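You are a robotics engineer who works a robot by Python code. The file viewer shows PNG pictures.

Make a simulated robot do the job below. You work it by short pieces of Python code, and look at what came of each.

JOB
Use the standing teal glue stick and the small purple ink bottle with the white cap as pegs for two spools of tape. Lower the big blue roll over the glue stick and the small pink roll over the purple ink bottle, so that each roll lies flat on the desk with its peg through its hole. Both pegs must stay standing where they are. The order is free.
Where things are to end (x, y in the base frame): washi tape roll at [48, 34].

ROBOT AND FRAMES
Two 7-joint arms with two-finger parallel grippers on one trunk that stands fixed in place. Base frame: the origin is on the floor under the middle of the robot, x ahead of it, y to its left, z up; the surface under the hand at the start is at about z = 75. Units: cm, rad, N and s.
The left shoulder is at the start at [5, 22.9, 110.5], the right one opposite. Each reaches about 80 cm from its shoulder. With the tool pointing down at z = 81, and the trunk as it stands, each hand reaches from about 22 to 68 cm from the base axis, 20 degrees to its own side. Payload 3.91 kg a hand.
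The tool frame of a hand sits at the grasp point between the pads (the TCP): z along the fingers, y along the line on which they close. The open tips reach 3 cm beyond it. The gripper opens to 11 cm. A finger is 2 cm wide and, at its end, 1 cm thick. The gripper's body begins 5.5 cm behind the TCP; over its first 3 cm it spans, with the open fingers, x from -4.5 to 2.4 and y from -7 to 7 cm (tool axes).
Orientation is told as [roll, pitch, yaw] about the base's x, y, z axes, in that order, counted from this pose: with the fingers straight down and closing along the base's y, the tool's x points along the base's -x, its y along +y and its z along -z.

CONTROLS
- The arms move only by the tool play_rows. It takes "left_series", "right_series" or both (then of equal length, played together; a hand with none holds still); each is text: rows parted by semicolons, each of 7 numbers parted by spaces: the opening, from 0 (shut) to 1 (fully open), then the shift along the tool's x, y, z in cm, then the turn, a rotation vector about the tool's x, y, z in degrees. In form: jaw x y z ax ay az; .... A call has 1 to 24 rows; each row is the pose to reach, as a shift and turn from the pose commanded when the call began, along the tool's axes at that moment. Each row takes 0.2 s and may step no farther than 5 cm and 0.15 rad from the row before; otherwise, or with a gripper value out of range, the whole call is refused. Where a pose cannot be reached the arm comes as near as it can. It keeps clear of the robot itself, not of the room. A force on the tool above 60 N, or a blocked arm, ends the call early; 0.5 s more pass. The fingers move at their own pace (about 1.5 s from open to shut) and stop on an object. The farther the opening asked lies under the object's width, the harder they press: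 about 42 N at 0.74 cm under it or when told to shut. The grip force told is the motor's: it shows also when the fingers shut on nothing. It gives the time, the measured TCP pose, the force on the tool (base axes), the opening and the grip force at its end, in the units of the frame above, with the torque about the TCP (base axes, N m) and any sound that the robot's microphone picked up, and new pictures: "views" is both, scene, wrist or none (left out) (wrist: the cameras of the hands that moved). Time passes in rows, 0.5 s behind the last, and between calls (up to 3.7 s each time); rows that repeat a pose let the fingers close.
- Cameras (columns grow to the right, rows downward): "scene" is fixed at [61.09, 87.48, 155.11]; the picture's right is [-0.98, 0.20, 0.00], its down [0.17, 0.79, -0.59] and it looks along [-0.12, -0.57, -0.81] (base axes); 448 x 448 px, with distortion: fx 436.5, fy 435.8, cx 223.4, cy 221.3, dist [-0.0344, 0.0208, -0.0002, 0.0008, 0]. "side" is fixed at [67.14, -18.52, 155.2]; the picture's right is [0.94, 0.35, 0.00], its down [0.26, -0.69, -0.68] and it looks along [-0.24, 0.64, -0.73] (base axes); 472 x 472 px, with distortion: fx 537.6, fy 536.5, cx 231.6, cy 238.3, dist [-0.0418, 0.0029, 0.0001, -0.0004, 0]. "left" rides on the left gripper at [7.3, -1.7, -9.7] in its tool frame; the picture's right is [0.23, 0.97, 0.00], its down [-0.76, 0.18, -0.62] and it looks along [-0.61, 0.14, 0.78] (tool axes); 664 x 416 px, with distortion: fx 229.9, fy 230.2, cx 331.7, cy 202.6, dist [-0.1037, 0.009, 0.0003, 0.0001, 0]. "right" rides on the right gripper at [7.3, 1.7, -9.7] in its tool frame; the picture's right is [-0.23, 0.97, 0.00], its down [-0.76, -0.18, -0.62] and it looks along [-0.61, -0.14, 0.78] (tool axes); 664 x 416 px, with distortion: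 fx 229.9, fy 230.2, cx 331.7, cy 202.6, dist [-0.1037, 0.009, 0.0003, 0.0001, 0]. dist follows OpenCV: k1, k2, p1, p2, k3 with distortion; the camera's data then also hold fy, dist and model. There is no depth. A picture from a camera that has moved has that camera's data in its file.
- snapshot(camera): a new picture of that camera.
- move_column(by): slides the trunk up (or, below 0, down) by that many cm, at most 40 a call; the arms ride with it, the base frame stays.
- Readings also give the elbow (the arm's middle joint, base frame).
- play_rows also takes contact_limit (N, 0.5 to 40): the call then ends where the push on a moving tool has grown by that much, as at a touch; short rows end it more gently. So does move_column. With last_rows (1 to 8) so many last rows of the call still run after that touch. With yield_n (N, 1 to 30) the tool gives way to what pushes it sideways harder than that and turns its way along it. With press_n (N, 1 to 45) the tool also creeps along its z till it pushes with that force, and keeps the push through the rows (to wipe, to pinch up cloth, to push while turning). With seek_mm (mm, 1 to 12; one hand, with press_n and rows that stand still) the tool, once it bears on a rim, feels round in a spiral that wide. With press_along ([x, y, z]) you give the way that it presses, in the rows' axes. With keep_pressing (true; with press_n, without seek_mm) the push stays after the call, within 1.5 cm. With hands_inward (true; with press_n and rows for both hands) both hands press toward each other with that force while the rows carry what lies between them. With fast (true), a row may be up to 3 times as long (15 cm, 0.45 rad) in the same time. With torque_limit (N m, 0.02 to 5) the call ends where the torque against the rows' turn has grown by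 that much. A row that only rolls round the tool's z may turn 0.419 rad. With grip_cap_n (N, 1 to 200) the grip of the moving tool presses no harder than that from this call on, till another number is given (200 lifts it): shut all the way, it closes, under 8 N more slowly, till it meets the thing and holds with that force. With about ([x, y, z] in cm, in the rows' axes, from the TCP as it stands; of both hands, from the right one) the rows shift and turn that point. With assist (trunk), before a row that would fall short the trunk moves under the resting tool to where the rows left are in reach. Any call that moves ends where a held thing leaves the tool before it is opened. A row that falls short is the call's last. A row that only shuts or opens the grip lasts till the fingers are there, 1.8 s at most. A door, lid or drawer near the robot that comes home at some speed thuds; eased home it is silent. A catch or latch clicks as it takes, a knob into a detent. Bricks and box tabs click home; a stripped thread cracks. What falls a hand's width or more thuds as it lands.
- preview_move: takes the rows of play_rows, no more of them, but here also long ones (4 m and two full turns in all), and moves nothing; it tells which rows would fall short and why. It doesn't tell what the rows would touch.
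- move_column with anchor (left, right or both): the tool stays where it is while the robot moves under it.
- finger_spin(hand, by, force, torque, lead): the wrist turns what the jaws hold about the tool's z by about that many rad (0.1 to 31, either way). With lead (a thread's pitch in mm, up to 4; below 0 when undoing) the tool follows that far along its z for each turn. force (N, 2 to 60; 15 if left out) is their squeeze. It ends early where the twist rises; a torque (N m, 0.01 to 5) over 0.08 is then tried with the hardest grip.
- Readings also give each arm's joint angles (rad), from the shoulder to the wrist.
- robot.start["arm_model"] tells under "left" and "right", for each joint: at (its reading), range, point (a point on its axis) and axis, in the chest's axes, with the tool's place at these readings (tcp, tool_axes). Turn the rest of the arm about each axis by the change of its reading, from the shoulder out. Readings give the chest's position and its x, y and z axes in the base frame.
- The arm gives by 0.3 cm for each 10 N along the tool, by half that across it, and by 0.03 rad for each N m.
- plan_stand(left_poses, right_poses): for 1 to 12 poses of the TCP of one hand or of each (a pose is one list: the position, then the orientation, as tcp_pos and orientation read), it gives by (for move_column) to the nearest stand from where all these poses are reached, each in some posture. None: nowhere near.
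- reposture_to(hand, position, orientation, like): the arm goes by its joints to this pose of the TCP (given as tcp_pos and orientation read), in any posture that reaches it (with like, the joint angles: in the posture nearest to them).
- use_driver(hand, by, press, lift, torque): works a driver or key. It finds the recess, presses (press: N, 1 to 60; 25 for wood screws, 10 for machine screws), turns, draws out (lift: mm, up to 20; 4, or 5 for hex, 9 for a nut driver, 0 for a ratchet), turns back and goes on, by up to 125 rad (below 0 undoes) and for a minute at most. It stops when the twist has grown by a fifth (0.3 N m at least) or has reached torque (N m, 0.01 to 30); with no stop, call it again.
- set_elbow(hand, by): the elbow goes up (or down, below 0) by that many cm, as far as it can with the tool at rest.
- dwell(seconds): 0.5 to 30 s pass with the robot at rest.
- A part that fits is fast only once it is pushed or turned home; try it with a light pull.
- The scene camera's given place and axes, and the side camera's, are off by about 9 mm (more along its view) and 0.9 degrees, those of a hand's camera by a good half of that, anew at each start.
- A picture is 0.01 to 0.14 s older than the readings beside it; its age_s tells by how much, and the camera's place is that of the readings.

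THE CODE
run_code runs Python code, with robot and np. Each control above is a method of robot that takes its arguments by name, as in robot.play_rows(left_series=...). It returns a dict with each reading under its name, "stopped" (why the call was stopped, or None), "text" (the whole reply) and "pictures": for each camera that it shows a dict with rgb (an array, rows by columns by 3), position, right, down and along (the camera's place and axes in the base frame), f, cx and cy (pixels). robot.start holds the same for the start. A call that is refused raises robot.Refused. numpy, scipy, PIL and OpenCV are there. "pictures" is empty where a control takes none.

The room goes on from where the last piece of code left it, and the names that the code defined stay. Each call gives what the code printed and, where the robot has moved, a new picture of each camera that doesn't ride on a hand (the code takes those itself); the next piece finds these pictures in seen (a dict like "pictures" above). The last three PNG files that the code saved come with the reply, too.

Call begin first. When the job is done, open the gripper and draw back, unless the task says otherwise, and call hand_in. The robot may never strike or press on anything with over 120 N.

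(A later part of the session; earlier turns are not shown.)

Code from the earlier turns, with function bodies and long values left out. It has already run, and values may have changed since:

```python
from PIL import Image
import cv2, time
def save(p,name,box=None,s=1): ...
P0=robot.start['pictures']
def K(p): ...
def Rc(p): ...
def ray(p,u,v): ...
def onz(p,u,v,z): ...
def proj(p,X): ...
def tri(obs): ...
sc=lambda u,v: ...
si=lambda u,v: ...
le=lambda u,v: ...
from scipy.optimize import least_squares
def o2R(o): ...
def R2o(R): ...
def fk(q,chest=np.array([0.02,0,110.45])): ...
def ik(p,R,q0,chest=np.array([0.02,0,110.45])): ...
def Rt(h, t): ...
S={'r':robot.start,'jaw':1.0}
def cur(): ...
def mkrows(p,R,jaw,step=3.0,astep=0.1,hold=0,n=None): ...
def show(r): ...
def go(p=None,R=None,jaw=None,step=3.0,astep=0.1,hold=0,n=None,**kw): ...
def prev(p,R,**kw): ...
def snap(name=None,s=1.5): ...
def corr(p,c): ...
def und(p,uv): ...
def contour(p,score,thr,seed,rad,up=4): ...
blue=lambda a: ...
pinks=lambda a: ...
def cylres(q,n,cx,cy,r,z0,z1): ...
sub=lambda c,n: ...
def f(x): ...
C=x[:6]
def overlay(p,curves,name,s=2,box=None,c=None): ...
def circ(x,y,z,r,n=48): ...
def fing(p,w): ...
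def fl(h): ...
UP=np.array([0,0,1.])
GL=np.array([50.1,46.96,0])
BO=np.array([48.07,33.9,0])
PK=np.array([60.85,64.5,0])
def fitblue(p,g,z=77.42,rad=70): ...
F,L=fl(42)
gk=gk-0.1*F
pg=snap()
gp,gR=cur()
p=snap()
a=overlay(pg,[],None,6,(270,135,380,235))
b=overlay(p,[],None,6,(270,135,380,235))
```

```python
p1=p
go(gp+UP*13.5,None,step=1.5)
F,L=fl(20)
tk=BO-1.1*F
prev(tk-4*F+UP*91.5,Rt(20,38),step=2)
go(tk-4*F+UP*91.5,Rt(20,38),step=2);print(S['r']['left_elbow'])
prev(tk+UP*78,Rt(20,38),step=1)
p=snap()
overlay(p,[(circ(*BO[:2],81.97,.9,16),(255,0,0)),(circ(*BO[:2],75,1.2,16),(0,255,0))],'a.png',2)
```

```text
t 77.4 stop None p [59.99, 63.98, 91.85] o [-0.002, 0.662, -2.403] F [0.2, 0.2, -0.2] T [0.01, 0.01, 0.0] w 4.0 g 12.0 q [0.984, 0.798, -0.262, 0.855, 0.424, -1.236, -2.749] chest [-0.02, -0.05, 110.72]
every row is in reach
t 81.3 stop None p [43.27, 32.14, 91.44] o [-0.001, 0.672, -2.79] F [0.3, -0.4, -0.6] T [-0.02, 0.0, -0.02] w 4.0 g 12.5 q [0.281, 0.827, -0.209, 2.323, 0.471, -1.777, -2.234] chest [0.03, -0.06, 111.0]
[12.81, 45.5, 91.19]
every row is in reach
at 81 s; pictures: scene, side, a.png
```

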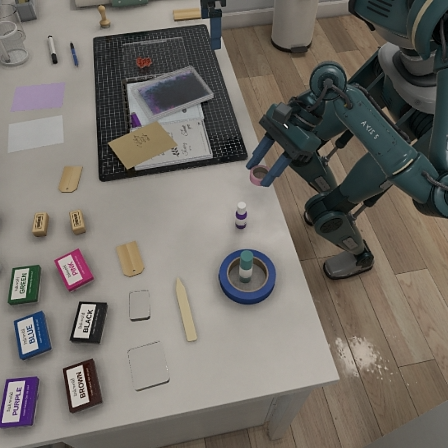

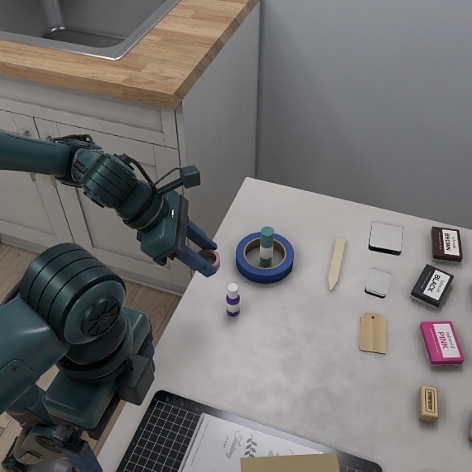

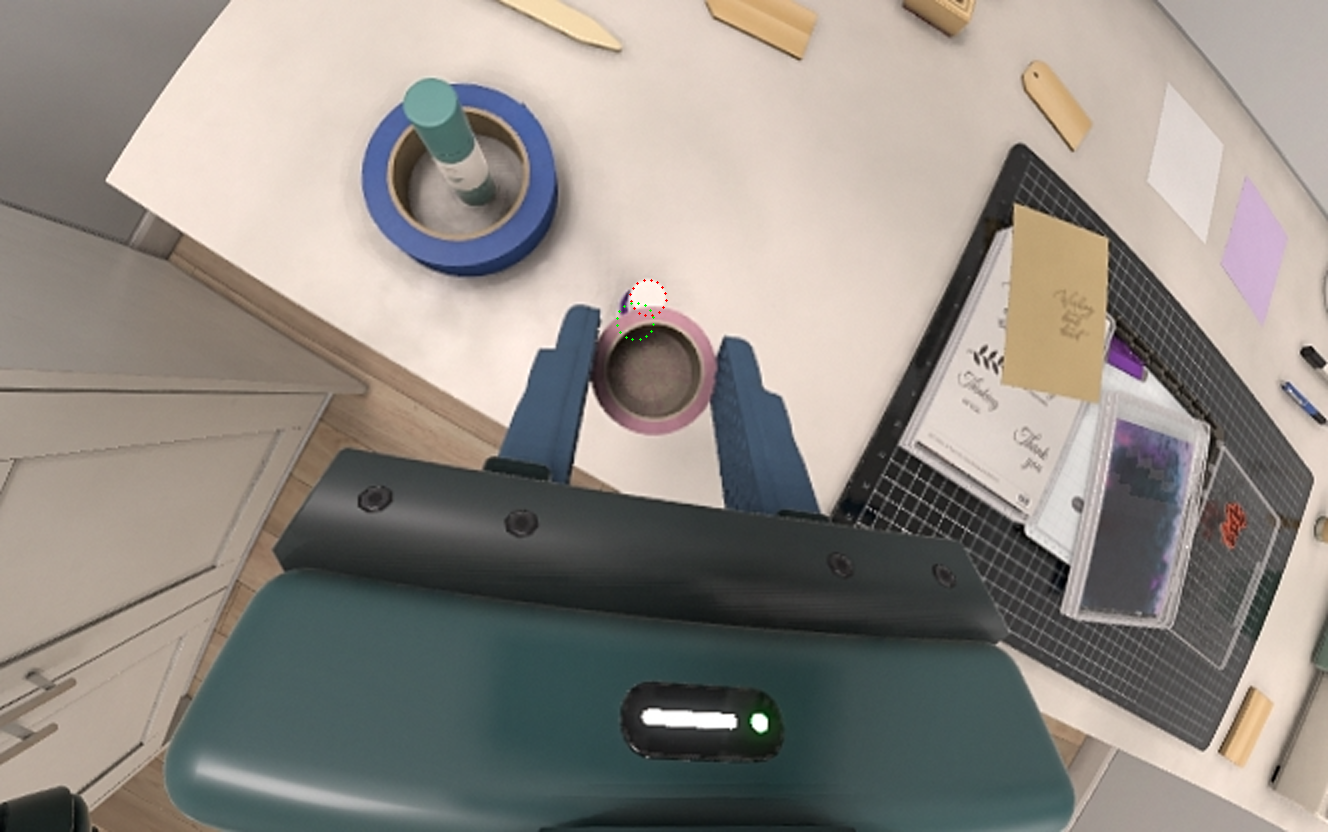

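```python
go(tk-3.8*F+UP*86.3,Rt(20,38),step=1,hold=2)
from scipy.ndimage import map_coordinates,gaussian_filter
def fitcirc(p,x,y,z,r,score,sign,w=3,ang=None,fixr=False,it=3):
    # horizontal circle at height z; sign=+1: score is higher inside
    q=corr(p,C);im=gaussian_filter(score(p['rgb'].astype(float)),.5)
    a=np.linspace(0,2*np.pi,60,endpoint=False) if ang is None else ang
    for _ in range(it):
        u=proj(q,np.c_[x+r*np.cos(a),y+r*np.sin(a),np.full(len(a),z)]);u0=proj(q,[x,y,z])[0]
        n=u-u0;n/=np.linalg.norm(n,axis=1)[:,None];ts=np.arange(-w,w+.01,.1)
        pts=u[:,None]+n[:,None]*ts[None,:,None]
        val=lambda d:map_coordinates(im,[(pts+d*n[:,None])[...,1],(pts+d*n[:,None])[...,0]],order=3)
        g=sign*(val(-.5)-val(.5));k=g.argmax(1);e=pts[np.arange(len(a)),k]
        d=und(p,e)@Rc(q);W=q['position'][:2]+d[:,:2]*((z-q['position'][2])/d[:,2])[:,None]
        s=least_squares(lambda v:np.linalg.norm(W-v[:2],axis=1)-(r if fixr else v[2]),[x,y,r],loss='cauchy',f_scale=.02);x,y=s.x[:2]
        if not fixr:r=s.x[2]
    return np.array([x,y,z,r]),np.median(abs(s.fun))
gray=lambda a:a.mean(2)
# roll top lies dzc below the camera, from the picture on the desk
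dzc=corr(pg,C)['position'][2]-76.5;print('dzc',dzc)
def rollfit(p):
    q=corr(p,C);z=q['position'][2]-dzc;g=onz(q,327,185,z)
    o,e=fitcirc(p,g[0],g[1],z,2.14,pinks,1,2.5);i,e2=fitcirc(p,g[0],g[1],z,1.53,gray,-1,2)
    return o,i
print(rollfit(pg),rollfit(p1))
p=snap();o,i=rollfit(p);cap,e=fitcirc(p,*BO[:2],81.97,.9,lambda a:a[...,2],1,4);print(o,i,cap,e, 'tcp',cur()[0])
overlay(p,[(circ(*cap,24),(255,0,0)),(circ(*o),(0,255,0)),(circ(*i),(0,255,0)),(circ(*cap[:2],75,1.2,24),(0,0,255))],'a.png',7,(270,100,385,230))
```

```text
t 83.2 stop None p [43.49, 32.32, 86.25] o [0.002, 0.655, -2.793] F [0.3, -0.7, -0.2] T [0.0, 0.05, 0.03] w 4.0 g 12.4 q [0.162, 0.819, -0.244, 2.262, 0.386, -1.627, -2.225] chest [-0.03, -0.0, 110.83]
dzc 14.961149862755931
(array([60.95, 64.35, 76.5 ,  2.11]), array([60.95, 64.34, 76.5 ,  1.54])) (array([60.78, 64.38, 79.3 ,  2.1 ]), array([60.77, 64.38, 79.3 ,  1.54]))
[44.49 32.49 84.48  2.09] [44.48 32.5  84.48  1.54] [48.23 33.99 81.97  0.88] 0.009773739976412343 tcp [43.49 32.32 86.25]
at 83 s; pictures: scene, side, a.png
```

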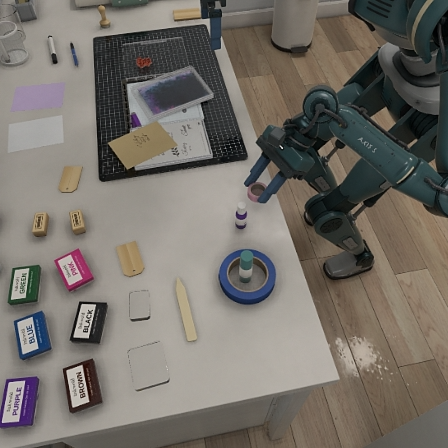

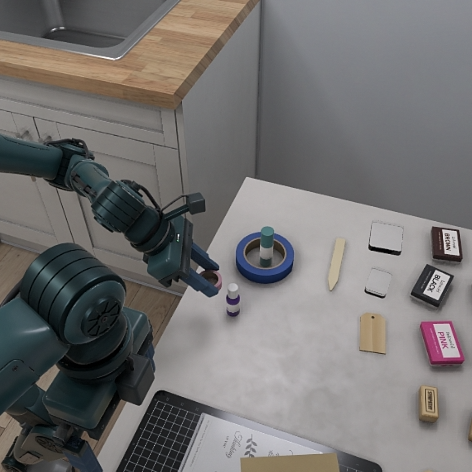

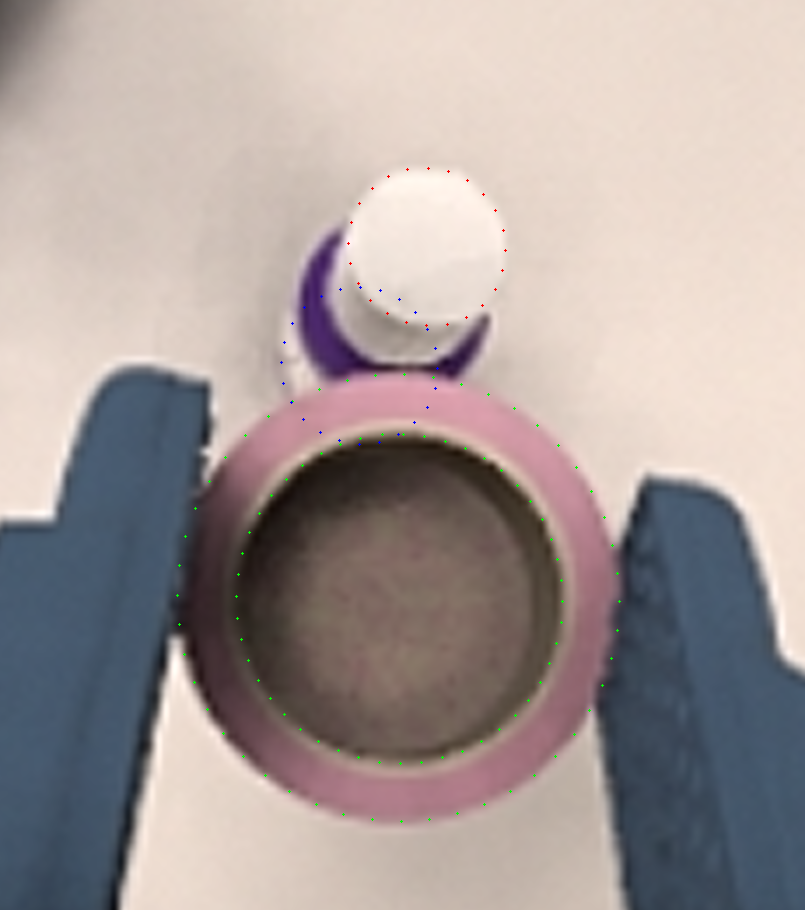

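```python
def rel(d,**kw): return go(cur()[0]+np.array(d,float),None,**kw)
d=np.r_[cap[:2]-i[:2],0];print(d)
rel(d,step=0.8,hold=1)
p=snap();o,i=rollfit(p);print(i)
rel([0,0,-1.7],step=0.12,contact_limit=2)
p=snap();o,i=rollfit(p);print(i)
overlay(p,[(circ(*i),(0,255,0))],'a.png',7,(270,120,385,240))
save(robot.snapshot(camera='side')['pictures']['side'],'b.png',(180,230,280,330),8)
```

```text
[3.75 1.49 0.  ]
t 84.8 stop None p [47.29, 33.72, 86.28] o [0.0, 0.655, -2.795] F [0.5, 0.5, -0.6] T [-0.02, 0.01, -0.01] w 4.0 g 12.6 q [0.26, 0.791, -0.264, 2.115, 0.405, -1.578, -2.299] chest [0.07, 0.05, 110.9]
[48.06 34.01 84.46  1.54]
t 88.1 stop None p [47.19, 33.79, 84.45] o [0.001, 0.658, -2.796] F [0.0, -0.8, -0.1] T [-0.02, 0.02, 0.0] w 4.0 g 12.0 q [0.23, 0.785, -0.279, 2.096, 0.377, -1.531, -2.288] chest [0.07, 0.05, 110.9]
[48.1  33.96 82.81  1.54]
at 88 s; pictures: scene, side, a.png, b.png
```

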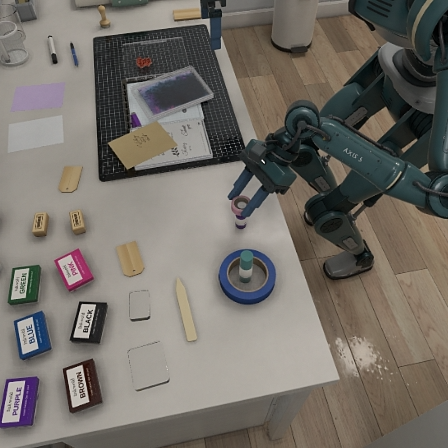

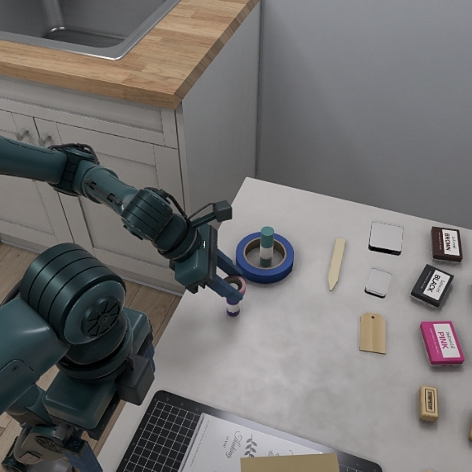

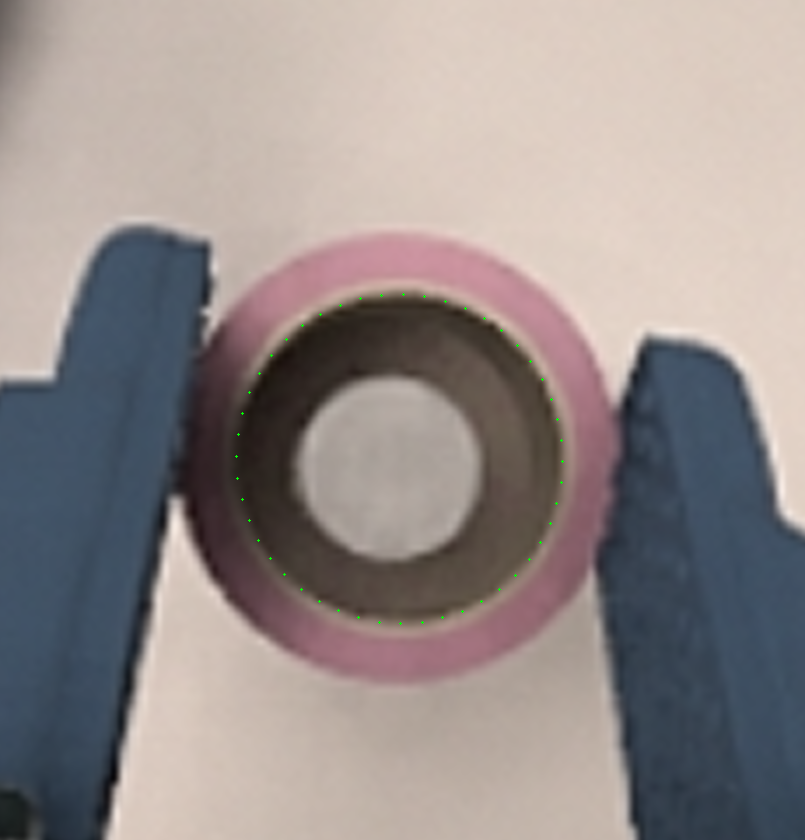

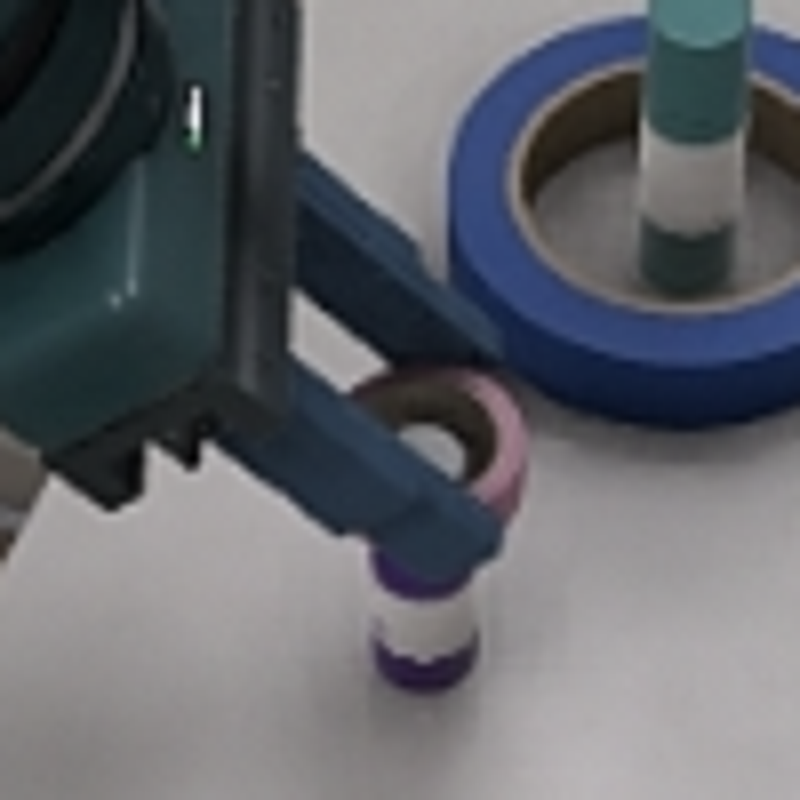

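```python
def meas(name=None):
    p=snap();o,i=rollfit(p)
    cap,e=fitcirc(p,i[0],i[1],81.97,.88,lambda a:a[...,2],1,3)
    print('roll',i,'cap',cap,'d',cap[:2]-i[:2],round(e,3))
    if name:overlay(p,[(circ(*i),(0,255,0)),(circ(*cap,24),(255,0,0))],name,7,(270,120,385,240))
    return np.r_[cap[:2]-i[:2],0]
d=meas()
rel(d+[0,0,-1.1],step=0.15,contact_limit=2)
d=meas('a.png')
```

```text
roll [48.1  33.96 82.81  1.54] cap [48.04 33.93 81.97  0.9 ] d [-0.05 -0.03] 0.008
t 90.1 stop None p [47.24, 33.62, 83.42] o [0.001, 0.658, -2.796] F [-0.5, 0.5, -0.9] T [0.0, -0.01, -0.01] w 4.0 g 12.2 q [0.209, 0.784, -0.29, 2.08, 0.358, -1.497, -2.281] chest [0.07, 0.05, 110.9]
roll [48.1  33.93 81.52  1.54] cap [48.04 33.91 81.97  0.9 ] d [-0.06 -0.03] 0.007
at 90 s; pictures: scene, side, a.png
```

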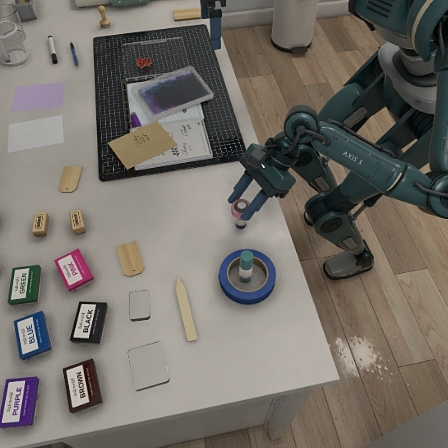

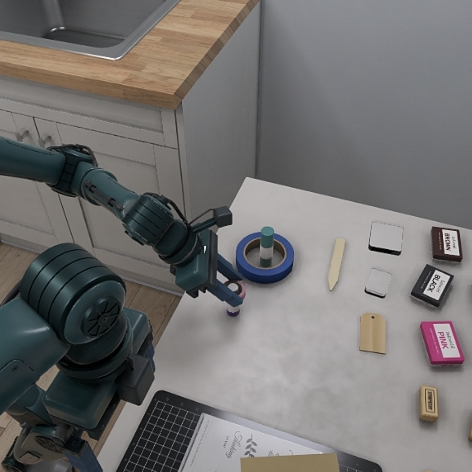

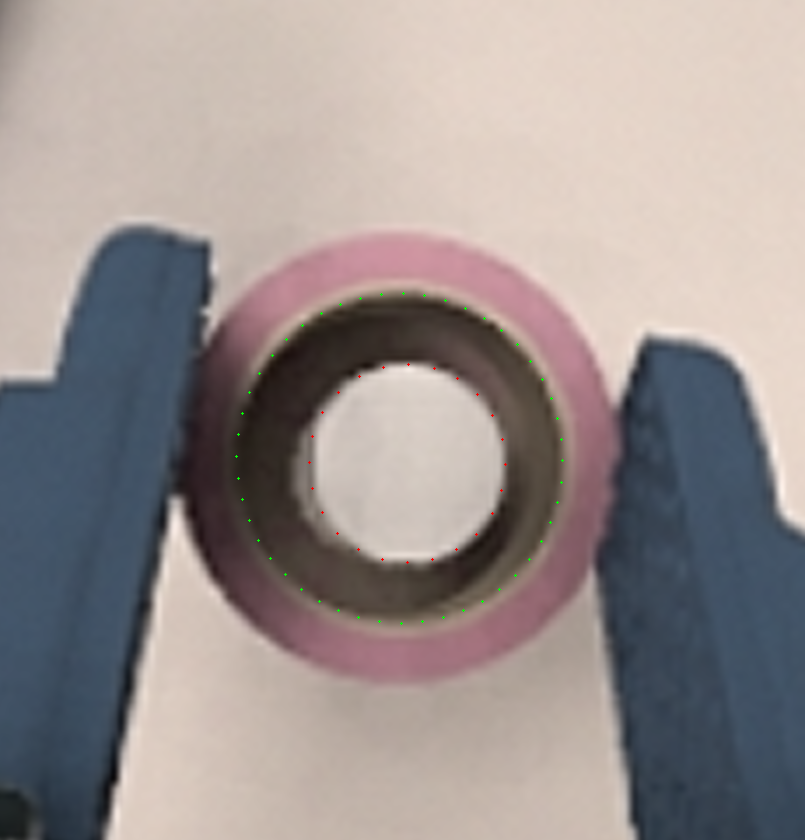

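```python
def meas(name=None):
    p=snap();o,i=rollfit(p)
    cap,e=fitcirc(p,i[0],i[1],81.97,.89,lambda a:a[...,2],1,3)
    print('roll',i,'cap',cap,'d',cap[:2]-i[:2],round(e,3))
    if name:overlay(p,[(circ(*i),(0,255,0)),(circ(*cap,24),(255,0,0))],name,6,(270,120,395,240))
    return np.r_[cap[:2]-i[:2],0]
r=rel(d+[0,0,-1.5],step=0.15,contact_limit=2)
d=meas('a.png')
if r['stopped'] is None and np.linalg.norm(d)<0.18:
    r=rel(0.7*d+[0,0,-1.5],step=0.15,contact_limit=2)
    d=meas('b.png')
```

```text
t 92.7 stop None p [47.13, 33.66, 81.98] o [0.001, 0.658, -2.796] F [-0.6, 0.6, -0.4] T [-0.01, -0.03, -0.02] w 4.0 g 12.0 q [0.182, 0.77, -0.293, 2.061, 0.332, -1.461, -2.281] chest [0.07, 0.05, 110.85]
roll [48.03 33.9  80.09  1.54] cap [48.04 33.86 81.97  0.9 ] d [ 0.   -0.04] 0.009
t 95.3 stop None p [47.03, 33.64, 80.5] o [-0.001, 0.658, -2.796] F [-0.6, 1.0, 0.1] T [0.02, -0.02, -0.02] w 4.0 g 11.9 q [0.162, 0.763, -0.309, 2.035, 0.309, -1.421, -2.274] chest [0.07, 0.05, 110.85]
roll [47.95 33.96 78.74  1.54] cap [47.94 33.92 81.97  0.91] d [-0.01 -0.04] 0.009
at 95 s; pictures: scene, side, a.png, b.png
```

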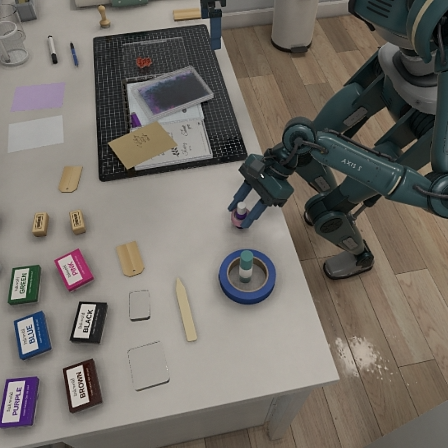

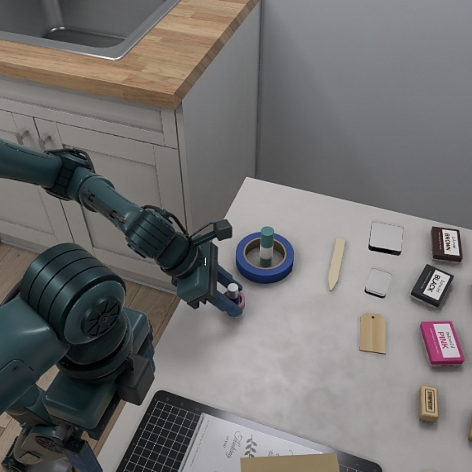

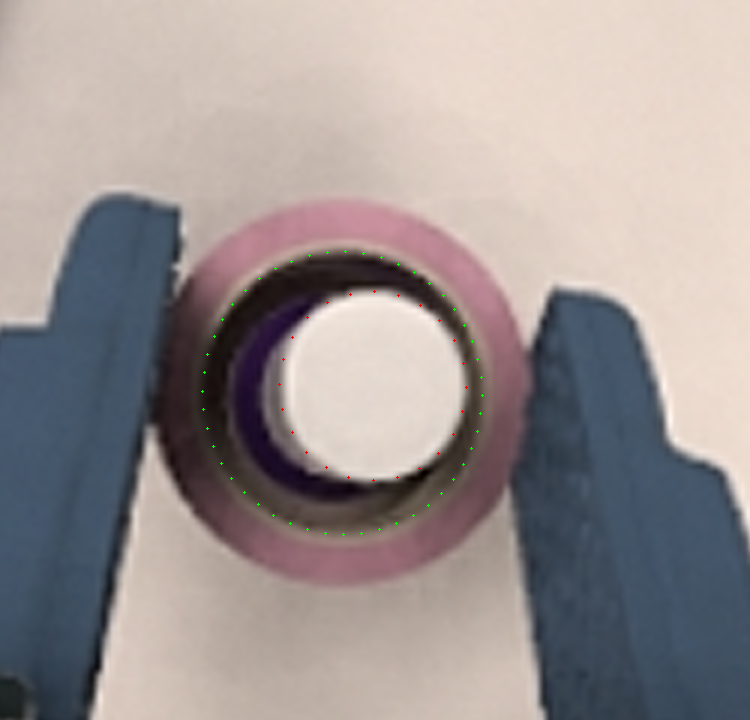

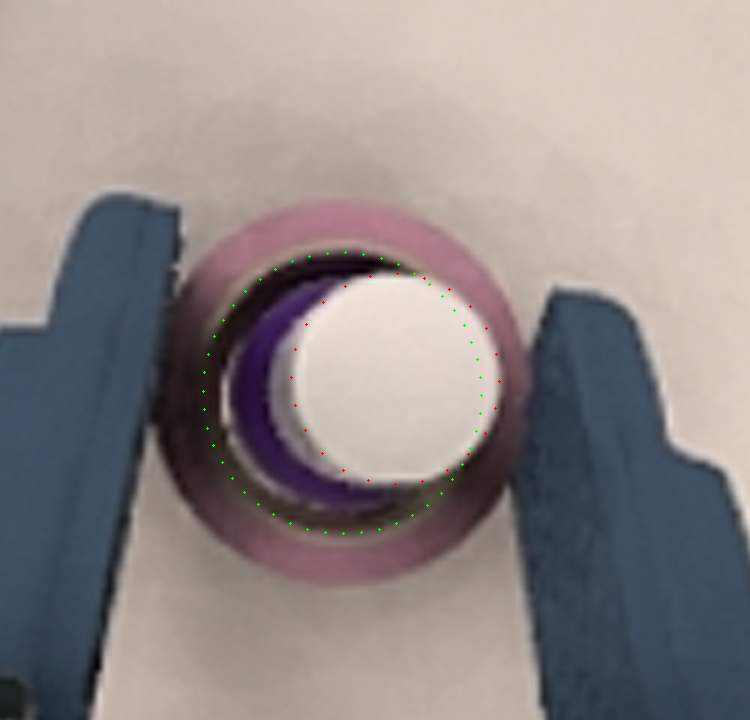

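```python
r=rel(0.7*d+[0,0,-1.6],step=0.15,contact_limit=2)
d=meas()
if r['stopped'] is None and np.linalg.norm(d)<0.18:
    r=rel([0,0,-0.95],step=0.08,contact_limit=2)
    r=robot.dwell(seconds=0.6);S['r']=r;show(r)
    d=meas('a.png')
save(robot.snapshot(camera='side')['pictures']['side'],'b.png',(180,240,280,340),8)
```

```text
t 98.0 stop None p [47.12, 33.59, 78.86] o [0.001, 0.658, -2.796] F [-0.3, 0.7, -0.7] T [-0.01, 0.01, 0.02] w 4.0 g 12.4 q [0.143, 0.756, -0.326, 2.005, 0.283, -1.374, -2.264] chest [0.07, 0.05, 110.85]
roll [48.12 33.81 77.12  1.55] cap [48.08 33.82 81.97  0.92] d [-0.04  0.01] 0.008
t 100.6 stop stopped in row 10 (left hand): the force on the tool changed by as much as was asked; the commanded pose now lies on the row's line, as far along as the tool got p [47.11, 33.63, 78.16] o [0.001, 0.658, -2.796] F [0.2, -0.9, 0.7] T [0.0, 0.01, -0.01] w 4.0 g 12.2 q [0.129, 0.74, -0.319, 1.997, 0.267, -1.361, -2.274] chest [-0.12, -0.02, 110.86]
t 101.2 stop None p [47.12, 33.64, 78.16] o [0.001, 0.658, -2.796] F [0.8, -0.2, 0.3] T [-0.01, -0.02, 0.01] w 4.0 g 12.2 q [0.129, 0.74, -0.319, 1.995, 0.267, -1.361, -2.274] chest [-0.12, -0.02, 110.86]
roll [47.99 33.83 76.38  1.54] cap [47.98 33.84 81.97  0.9 ] d [-0.  0.] 0.008
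at 101 s; pictures: scene, side, a.png, b.png
```

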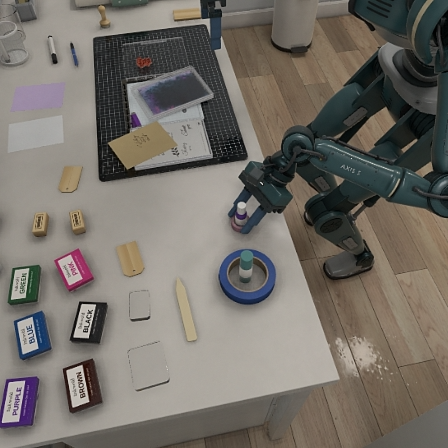

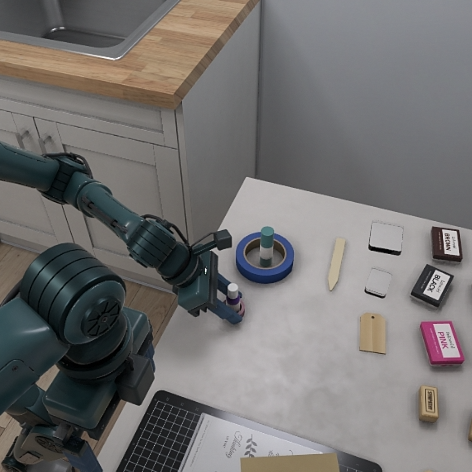

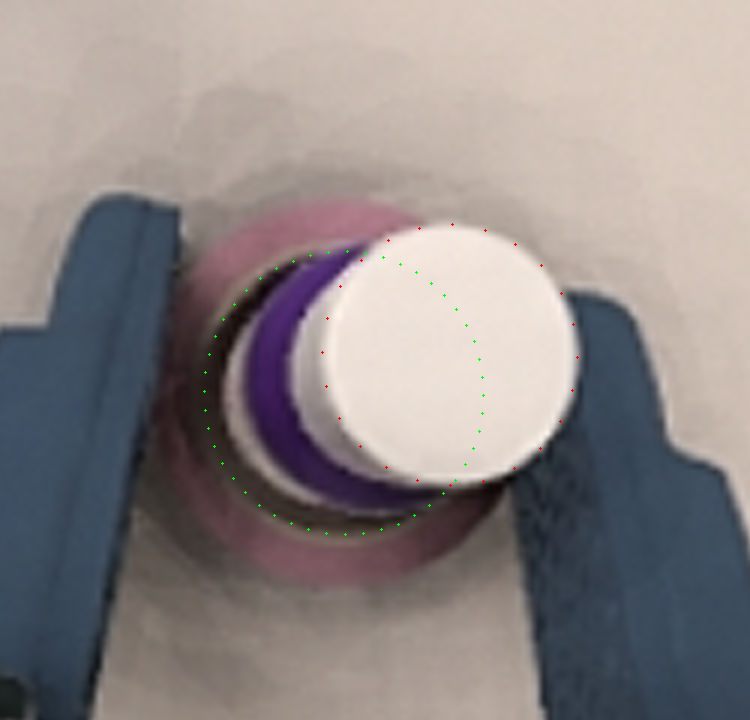

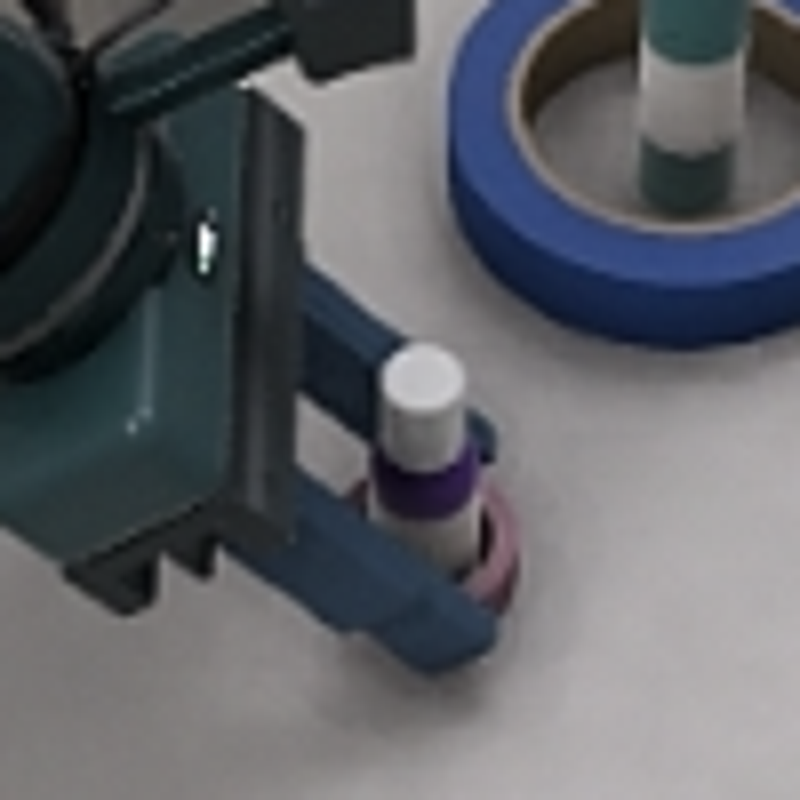

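```python
go(jaw=0.44,hold=2)
go(jaw=0.6,hold=2)
rel(-3*F+UP*4,step=0.7)
rel(-3*F+UP*7,step=1.5)
go(jaw=1.0,hold=3)
p=snap()
overlay(p,[(circ(*BO[:2],81.97,.9,16),(255,0,0)),(circ(*GL[:2],83.8,1.2,16),(255,0,0)),(circ(*BO[:2],76.5,2.13,24),(0,255,0)),(circ(*(GL+0.4*fl(40)[1])[:2],77.4,5.6),(0,255,0))],'a.png',4,(150,0,420,200))
sd=robot.snapshot(camera='side')['pictures']['side'];scn=robot.snapshot(camera='scene')['pictures']['scene']
save(sd,'b.png',(195,205,315,335),7);save(scn,'c.png',(190,185,310,320),7)
```

```text
t 102.2 stop None p [47.12, 33.64, 78.16] o [0.001, 0.658, -2.796] F [-0.5, -0.2, 0.8] T [0.0, 0.02, 0.05] w 4.8 g 0.0 q [0.129, 0.74, -0.319, 1.997, 0.267, -1.361, -2.274] chest [-0.12, -0.02, 110.86]
t 103.2 stop None p [47.12, 33.64, 78.16] o [0.001, 0.658, -2.796] F [-0.1, 0.3, -0.7] T [-0.01, 0.01, 0.01] w 6.59 g 0.0 q [0.129, 0.74, -0.319, 1.997, 0.267, -1.361, -2.274] chest [-0.12, -0.02, 110.86]
t 105.0 stop None p [44.27, 32.58, 82.23] o [0.001, 0.659, -2.796] F [-0.4, -0.9, 0.2] T [0.0, 0.0, 0.03] w 6.59 g 0.1 q [0.103, 0.794, -0.278, 2.173, 0.312, -1.496, -2.229] chest [-0.13, -0.02, 110.86]
t 106.6 stop None p [41.45, 31.71, 89.27] o [0.001, 0.658, -2.796] F [0.5, -0.1, 0.4] T [0.01, 0.01, -0.01] w 6.59 g 0.0 q [0.176, 0.838, -0.202, 2.367, 0.438, -1.737, -2.204] chest [-0.12, -0.02, 110.88]
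t 108.2 stop None p [41.45, 31.67, 89.25] o [-0.001, 0.658, -2.796] F [-1.0, -0.3, -0.2] T [-0.02, -0.01, 0.02] w 11.0 g 0.0 q [0.178, 0.838, -0.206, 2.367, 0.438, -1.738, -2.203] chest [-0.12, -0.02, 110.88]
at 108 s; pictures: scene, side, a.png, b.png, c.png
```

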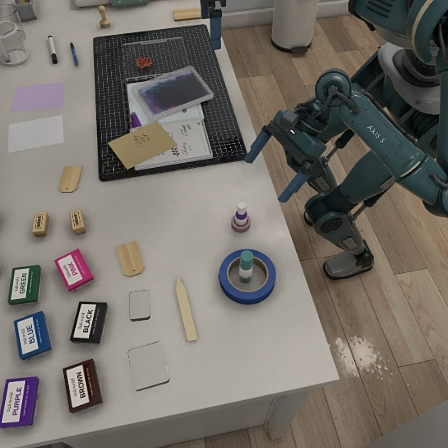

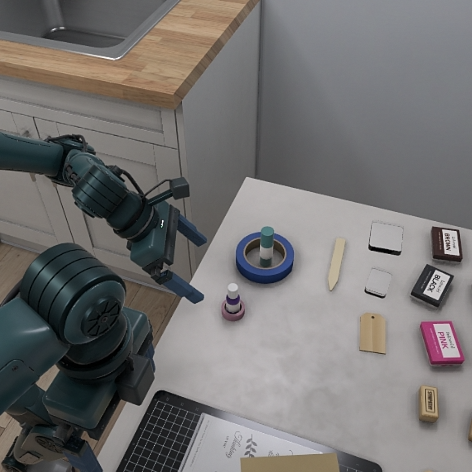

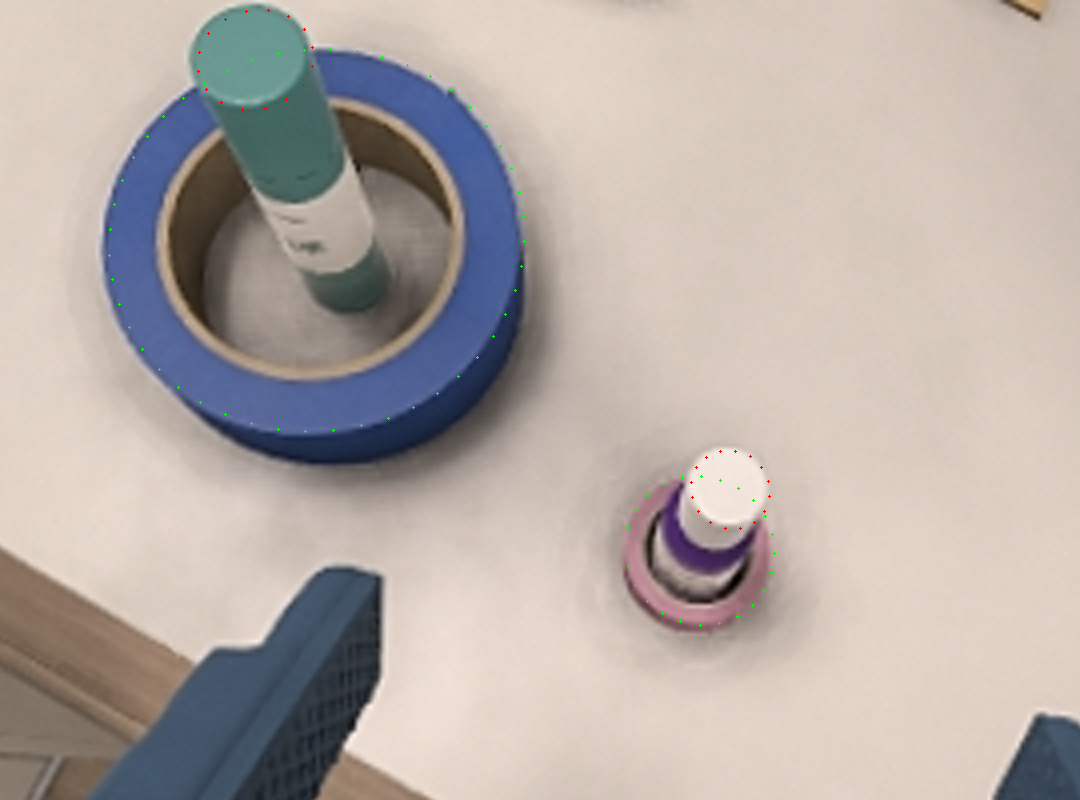

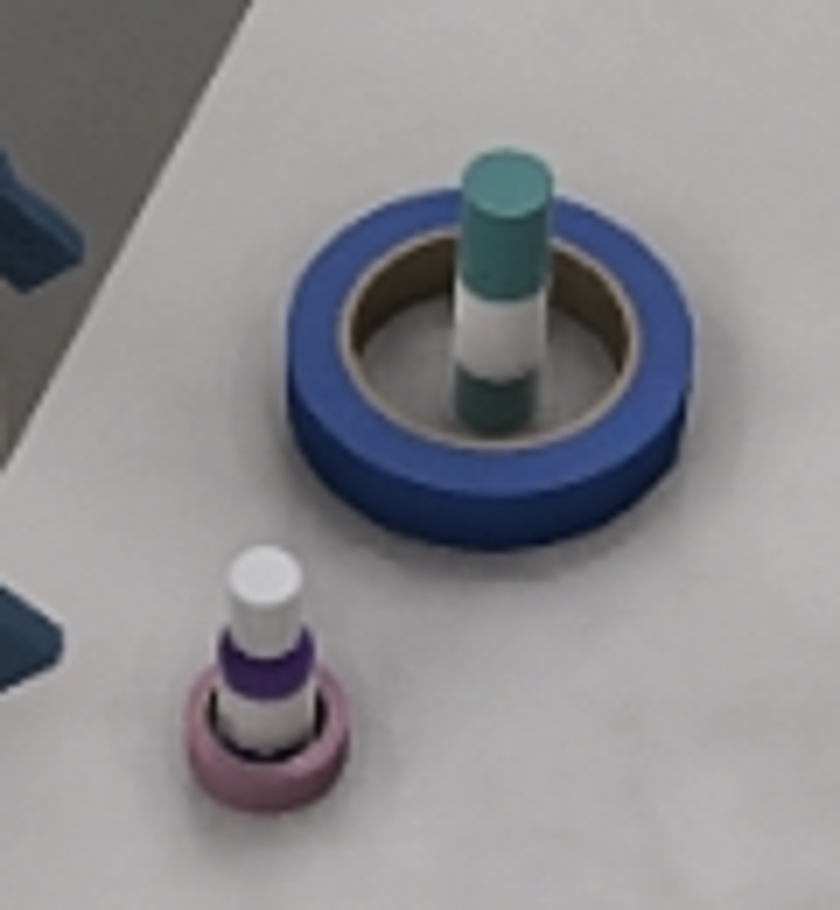

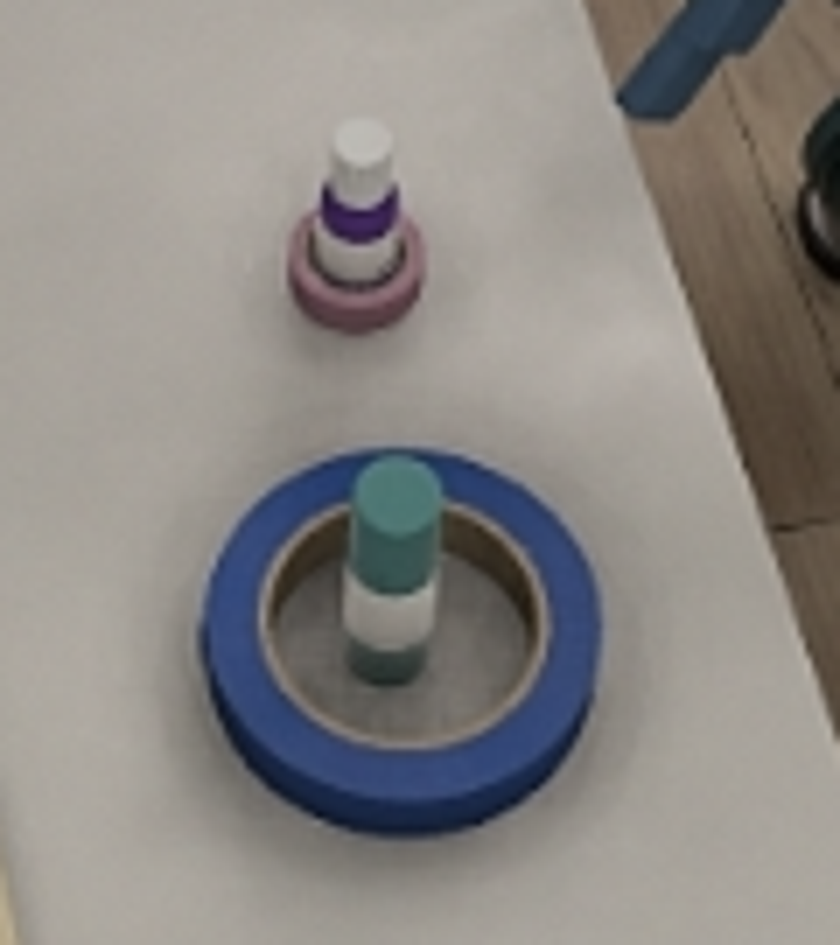

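```python
tp=np.array([39,38,100.]);prev(tp,Rt(10,38),step=2)
go(tp,Rt(10,38),step=2)
r=robot.dwell(seconds=3);S['r']=r
sd=robot.snapshot(camera='side')['pictures']['side'];scn=robot.snapshot(camera='scene')['pictures']['scene']
df=lambda a,b:np.clip(np.abs(a['rgb'].astype(int)-b['rgb']).max(2)*3,0,255).astype(np.uint8)
Image.fromarray(np.hstack([cv2.resize(df(scn,P0['scene']),(700,700)),cv2.resize(df(sd,P0['side']),(700,700))])).save('a.png')
```

```text
every row is in reach
t 110.1 stop None p [39.04, 37.92, 99.84] o [0.006, 0.66, -2.964] F [0.1, 0.2, 0.6] T [0.01, 0.0, 0.0] w 11.0 g 0.1 q [0.063, 1.124, 0.339, 2.382, 1.019, -1.698, -2.419] chest [-0.1, -0.02, 110.88]
at 113 s; pictures: scene, side, a.png
```

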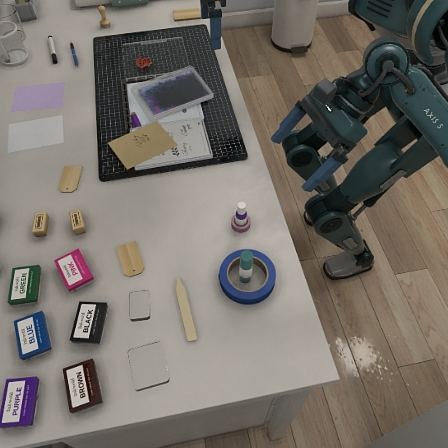

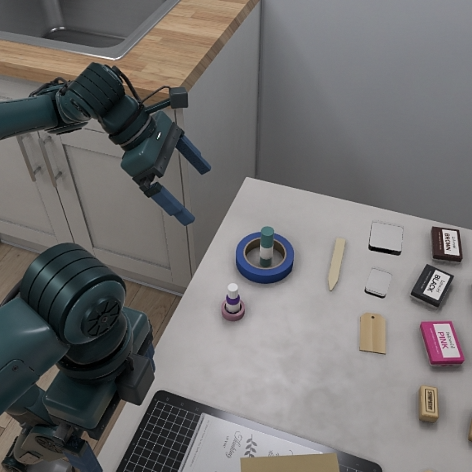

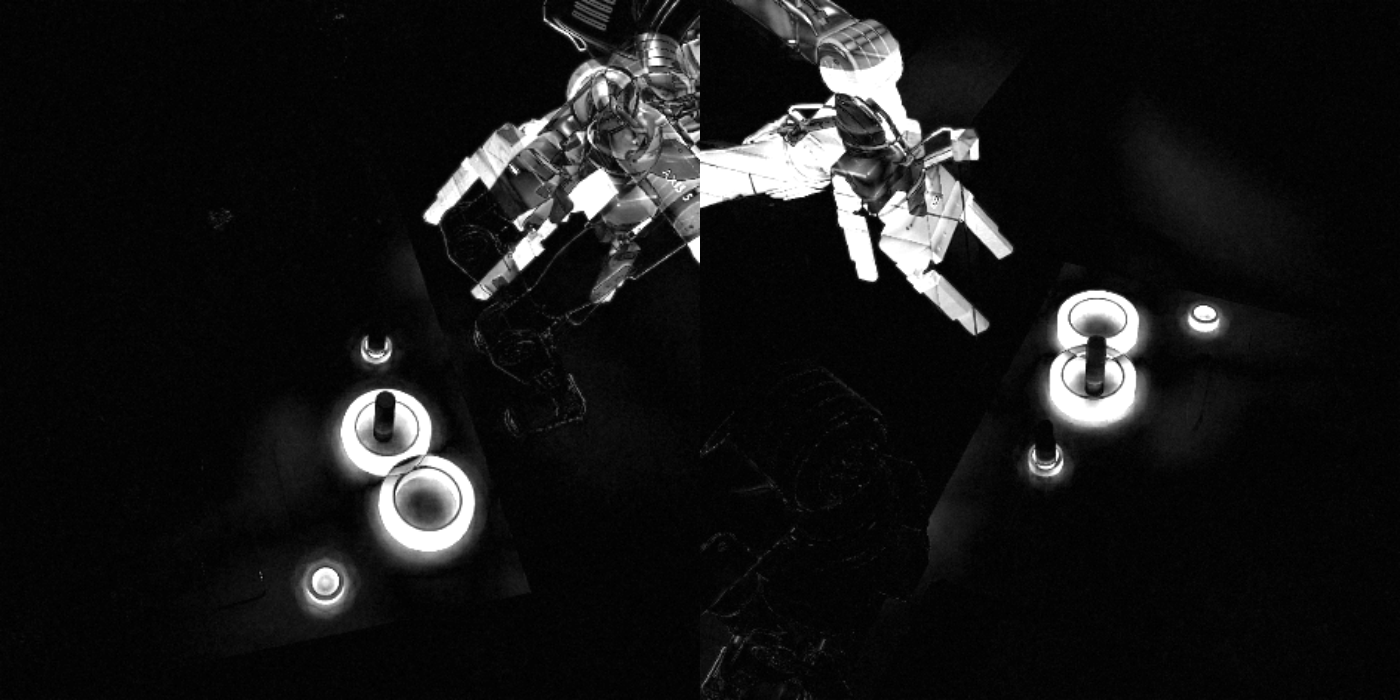

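Request:
hand_in()

```text
Handed in.
```

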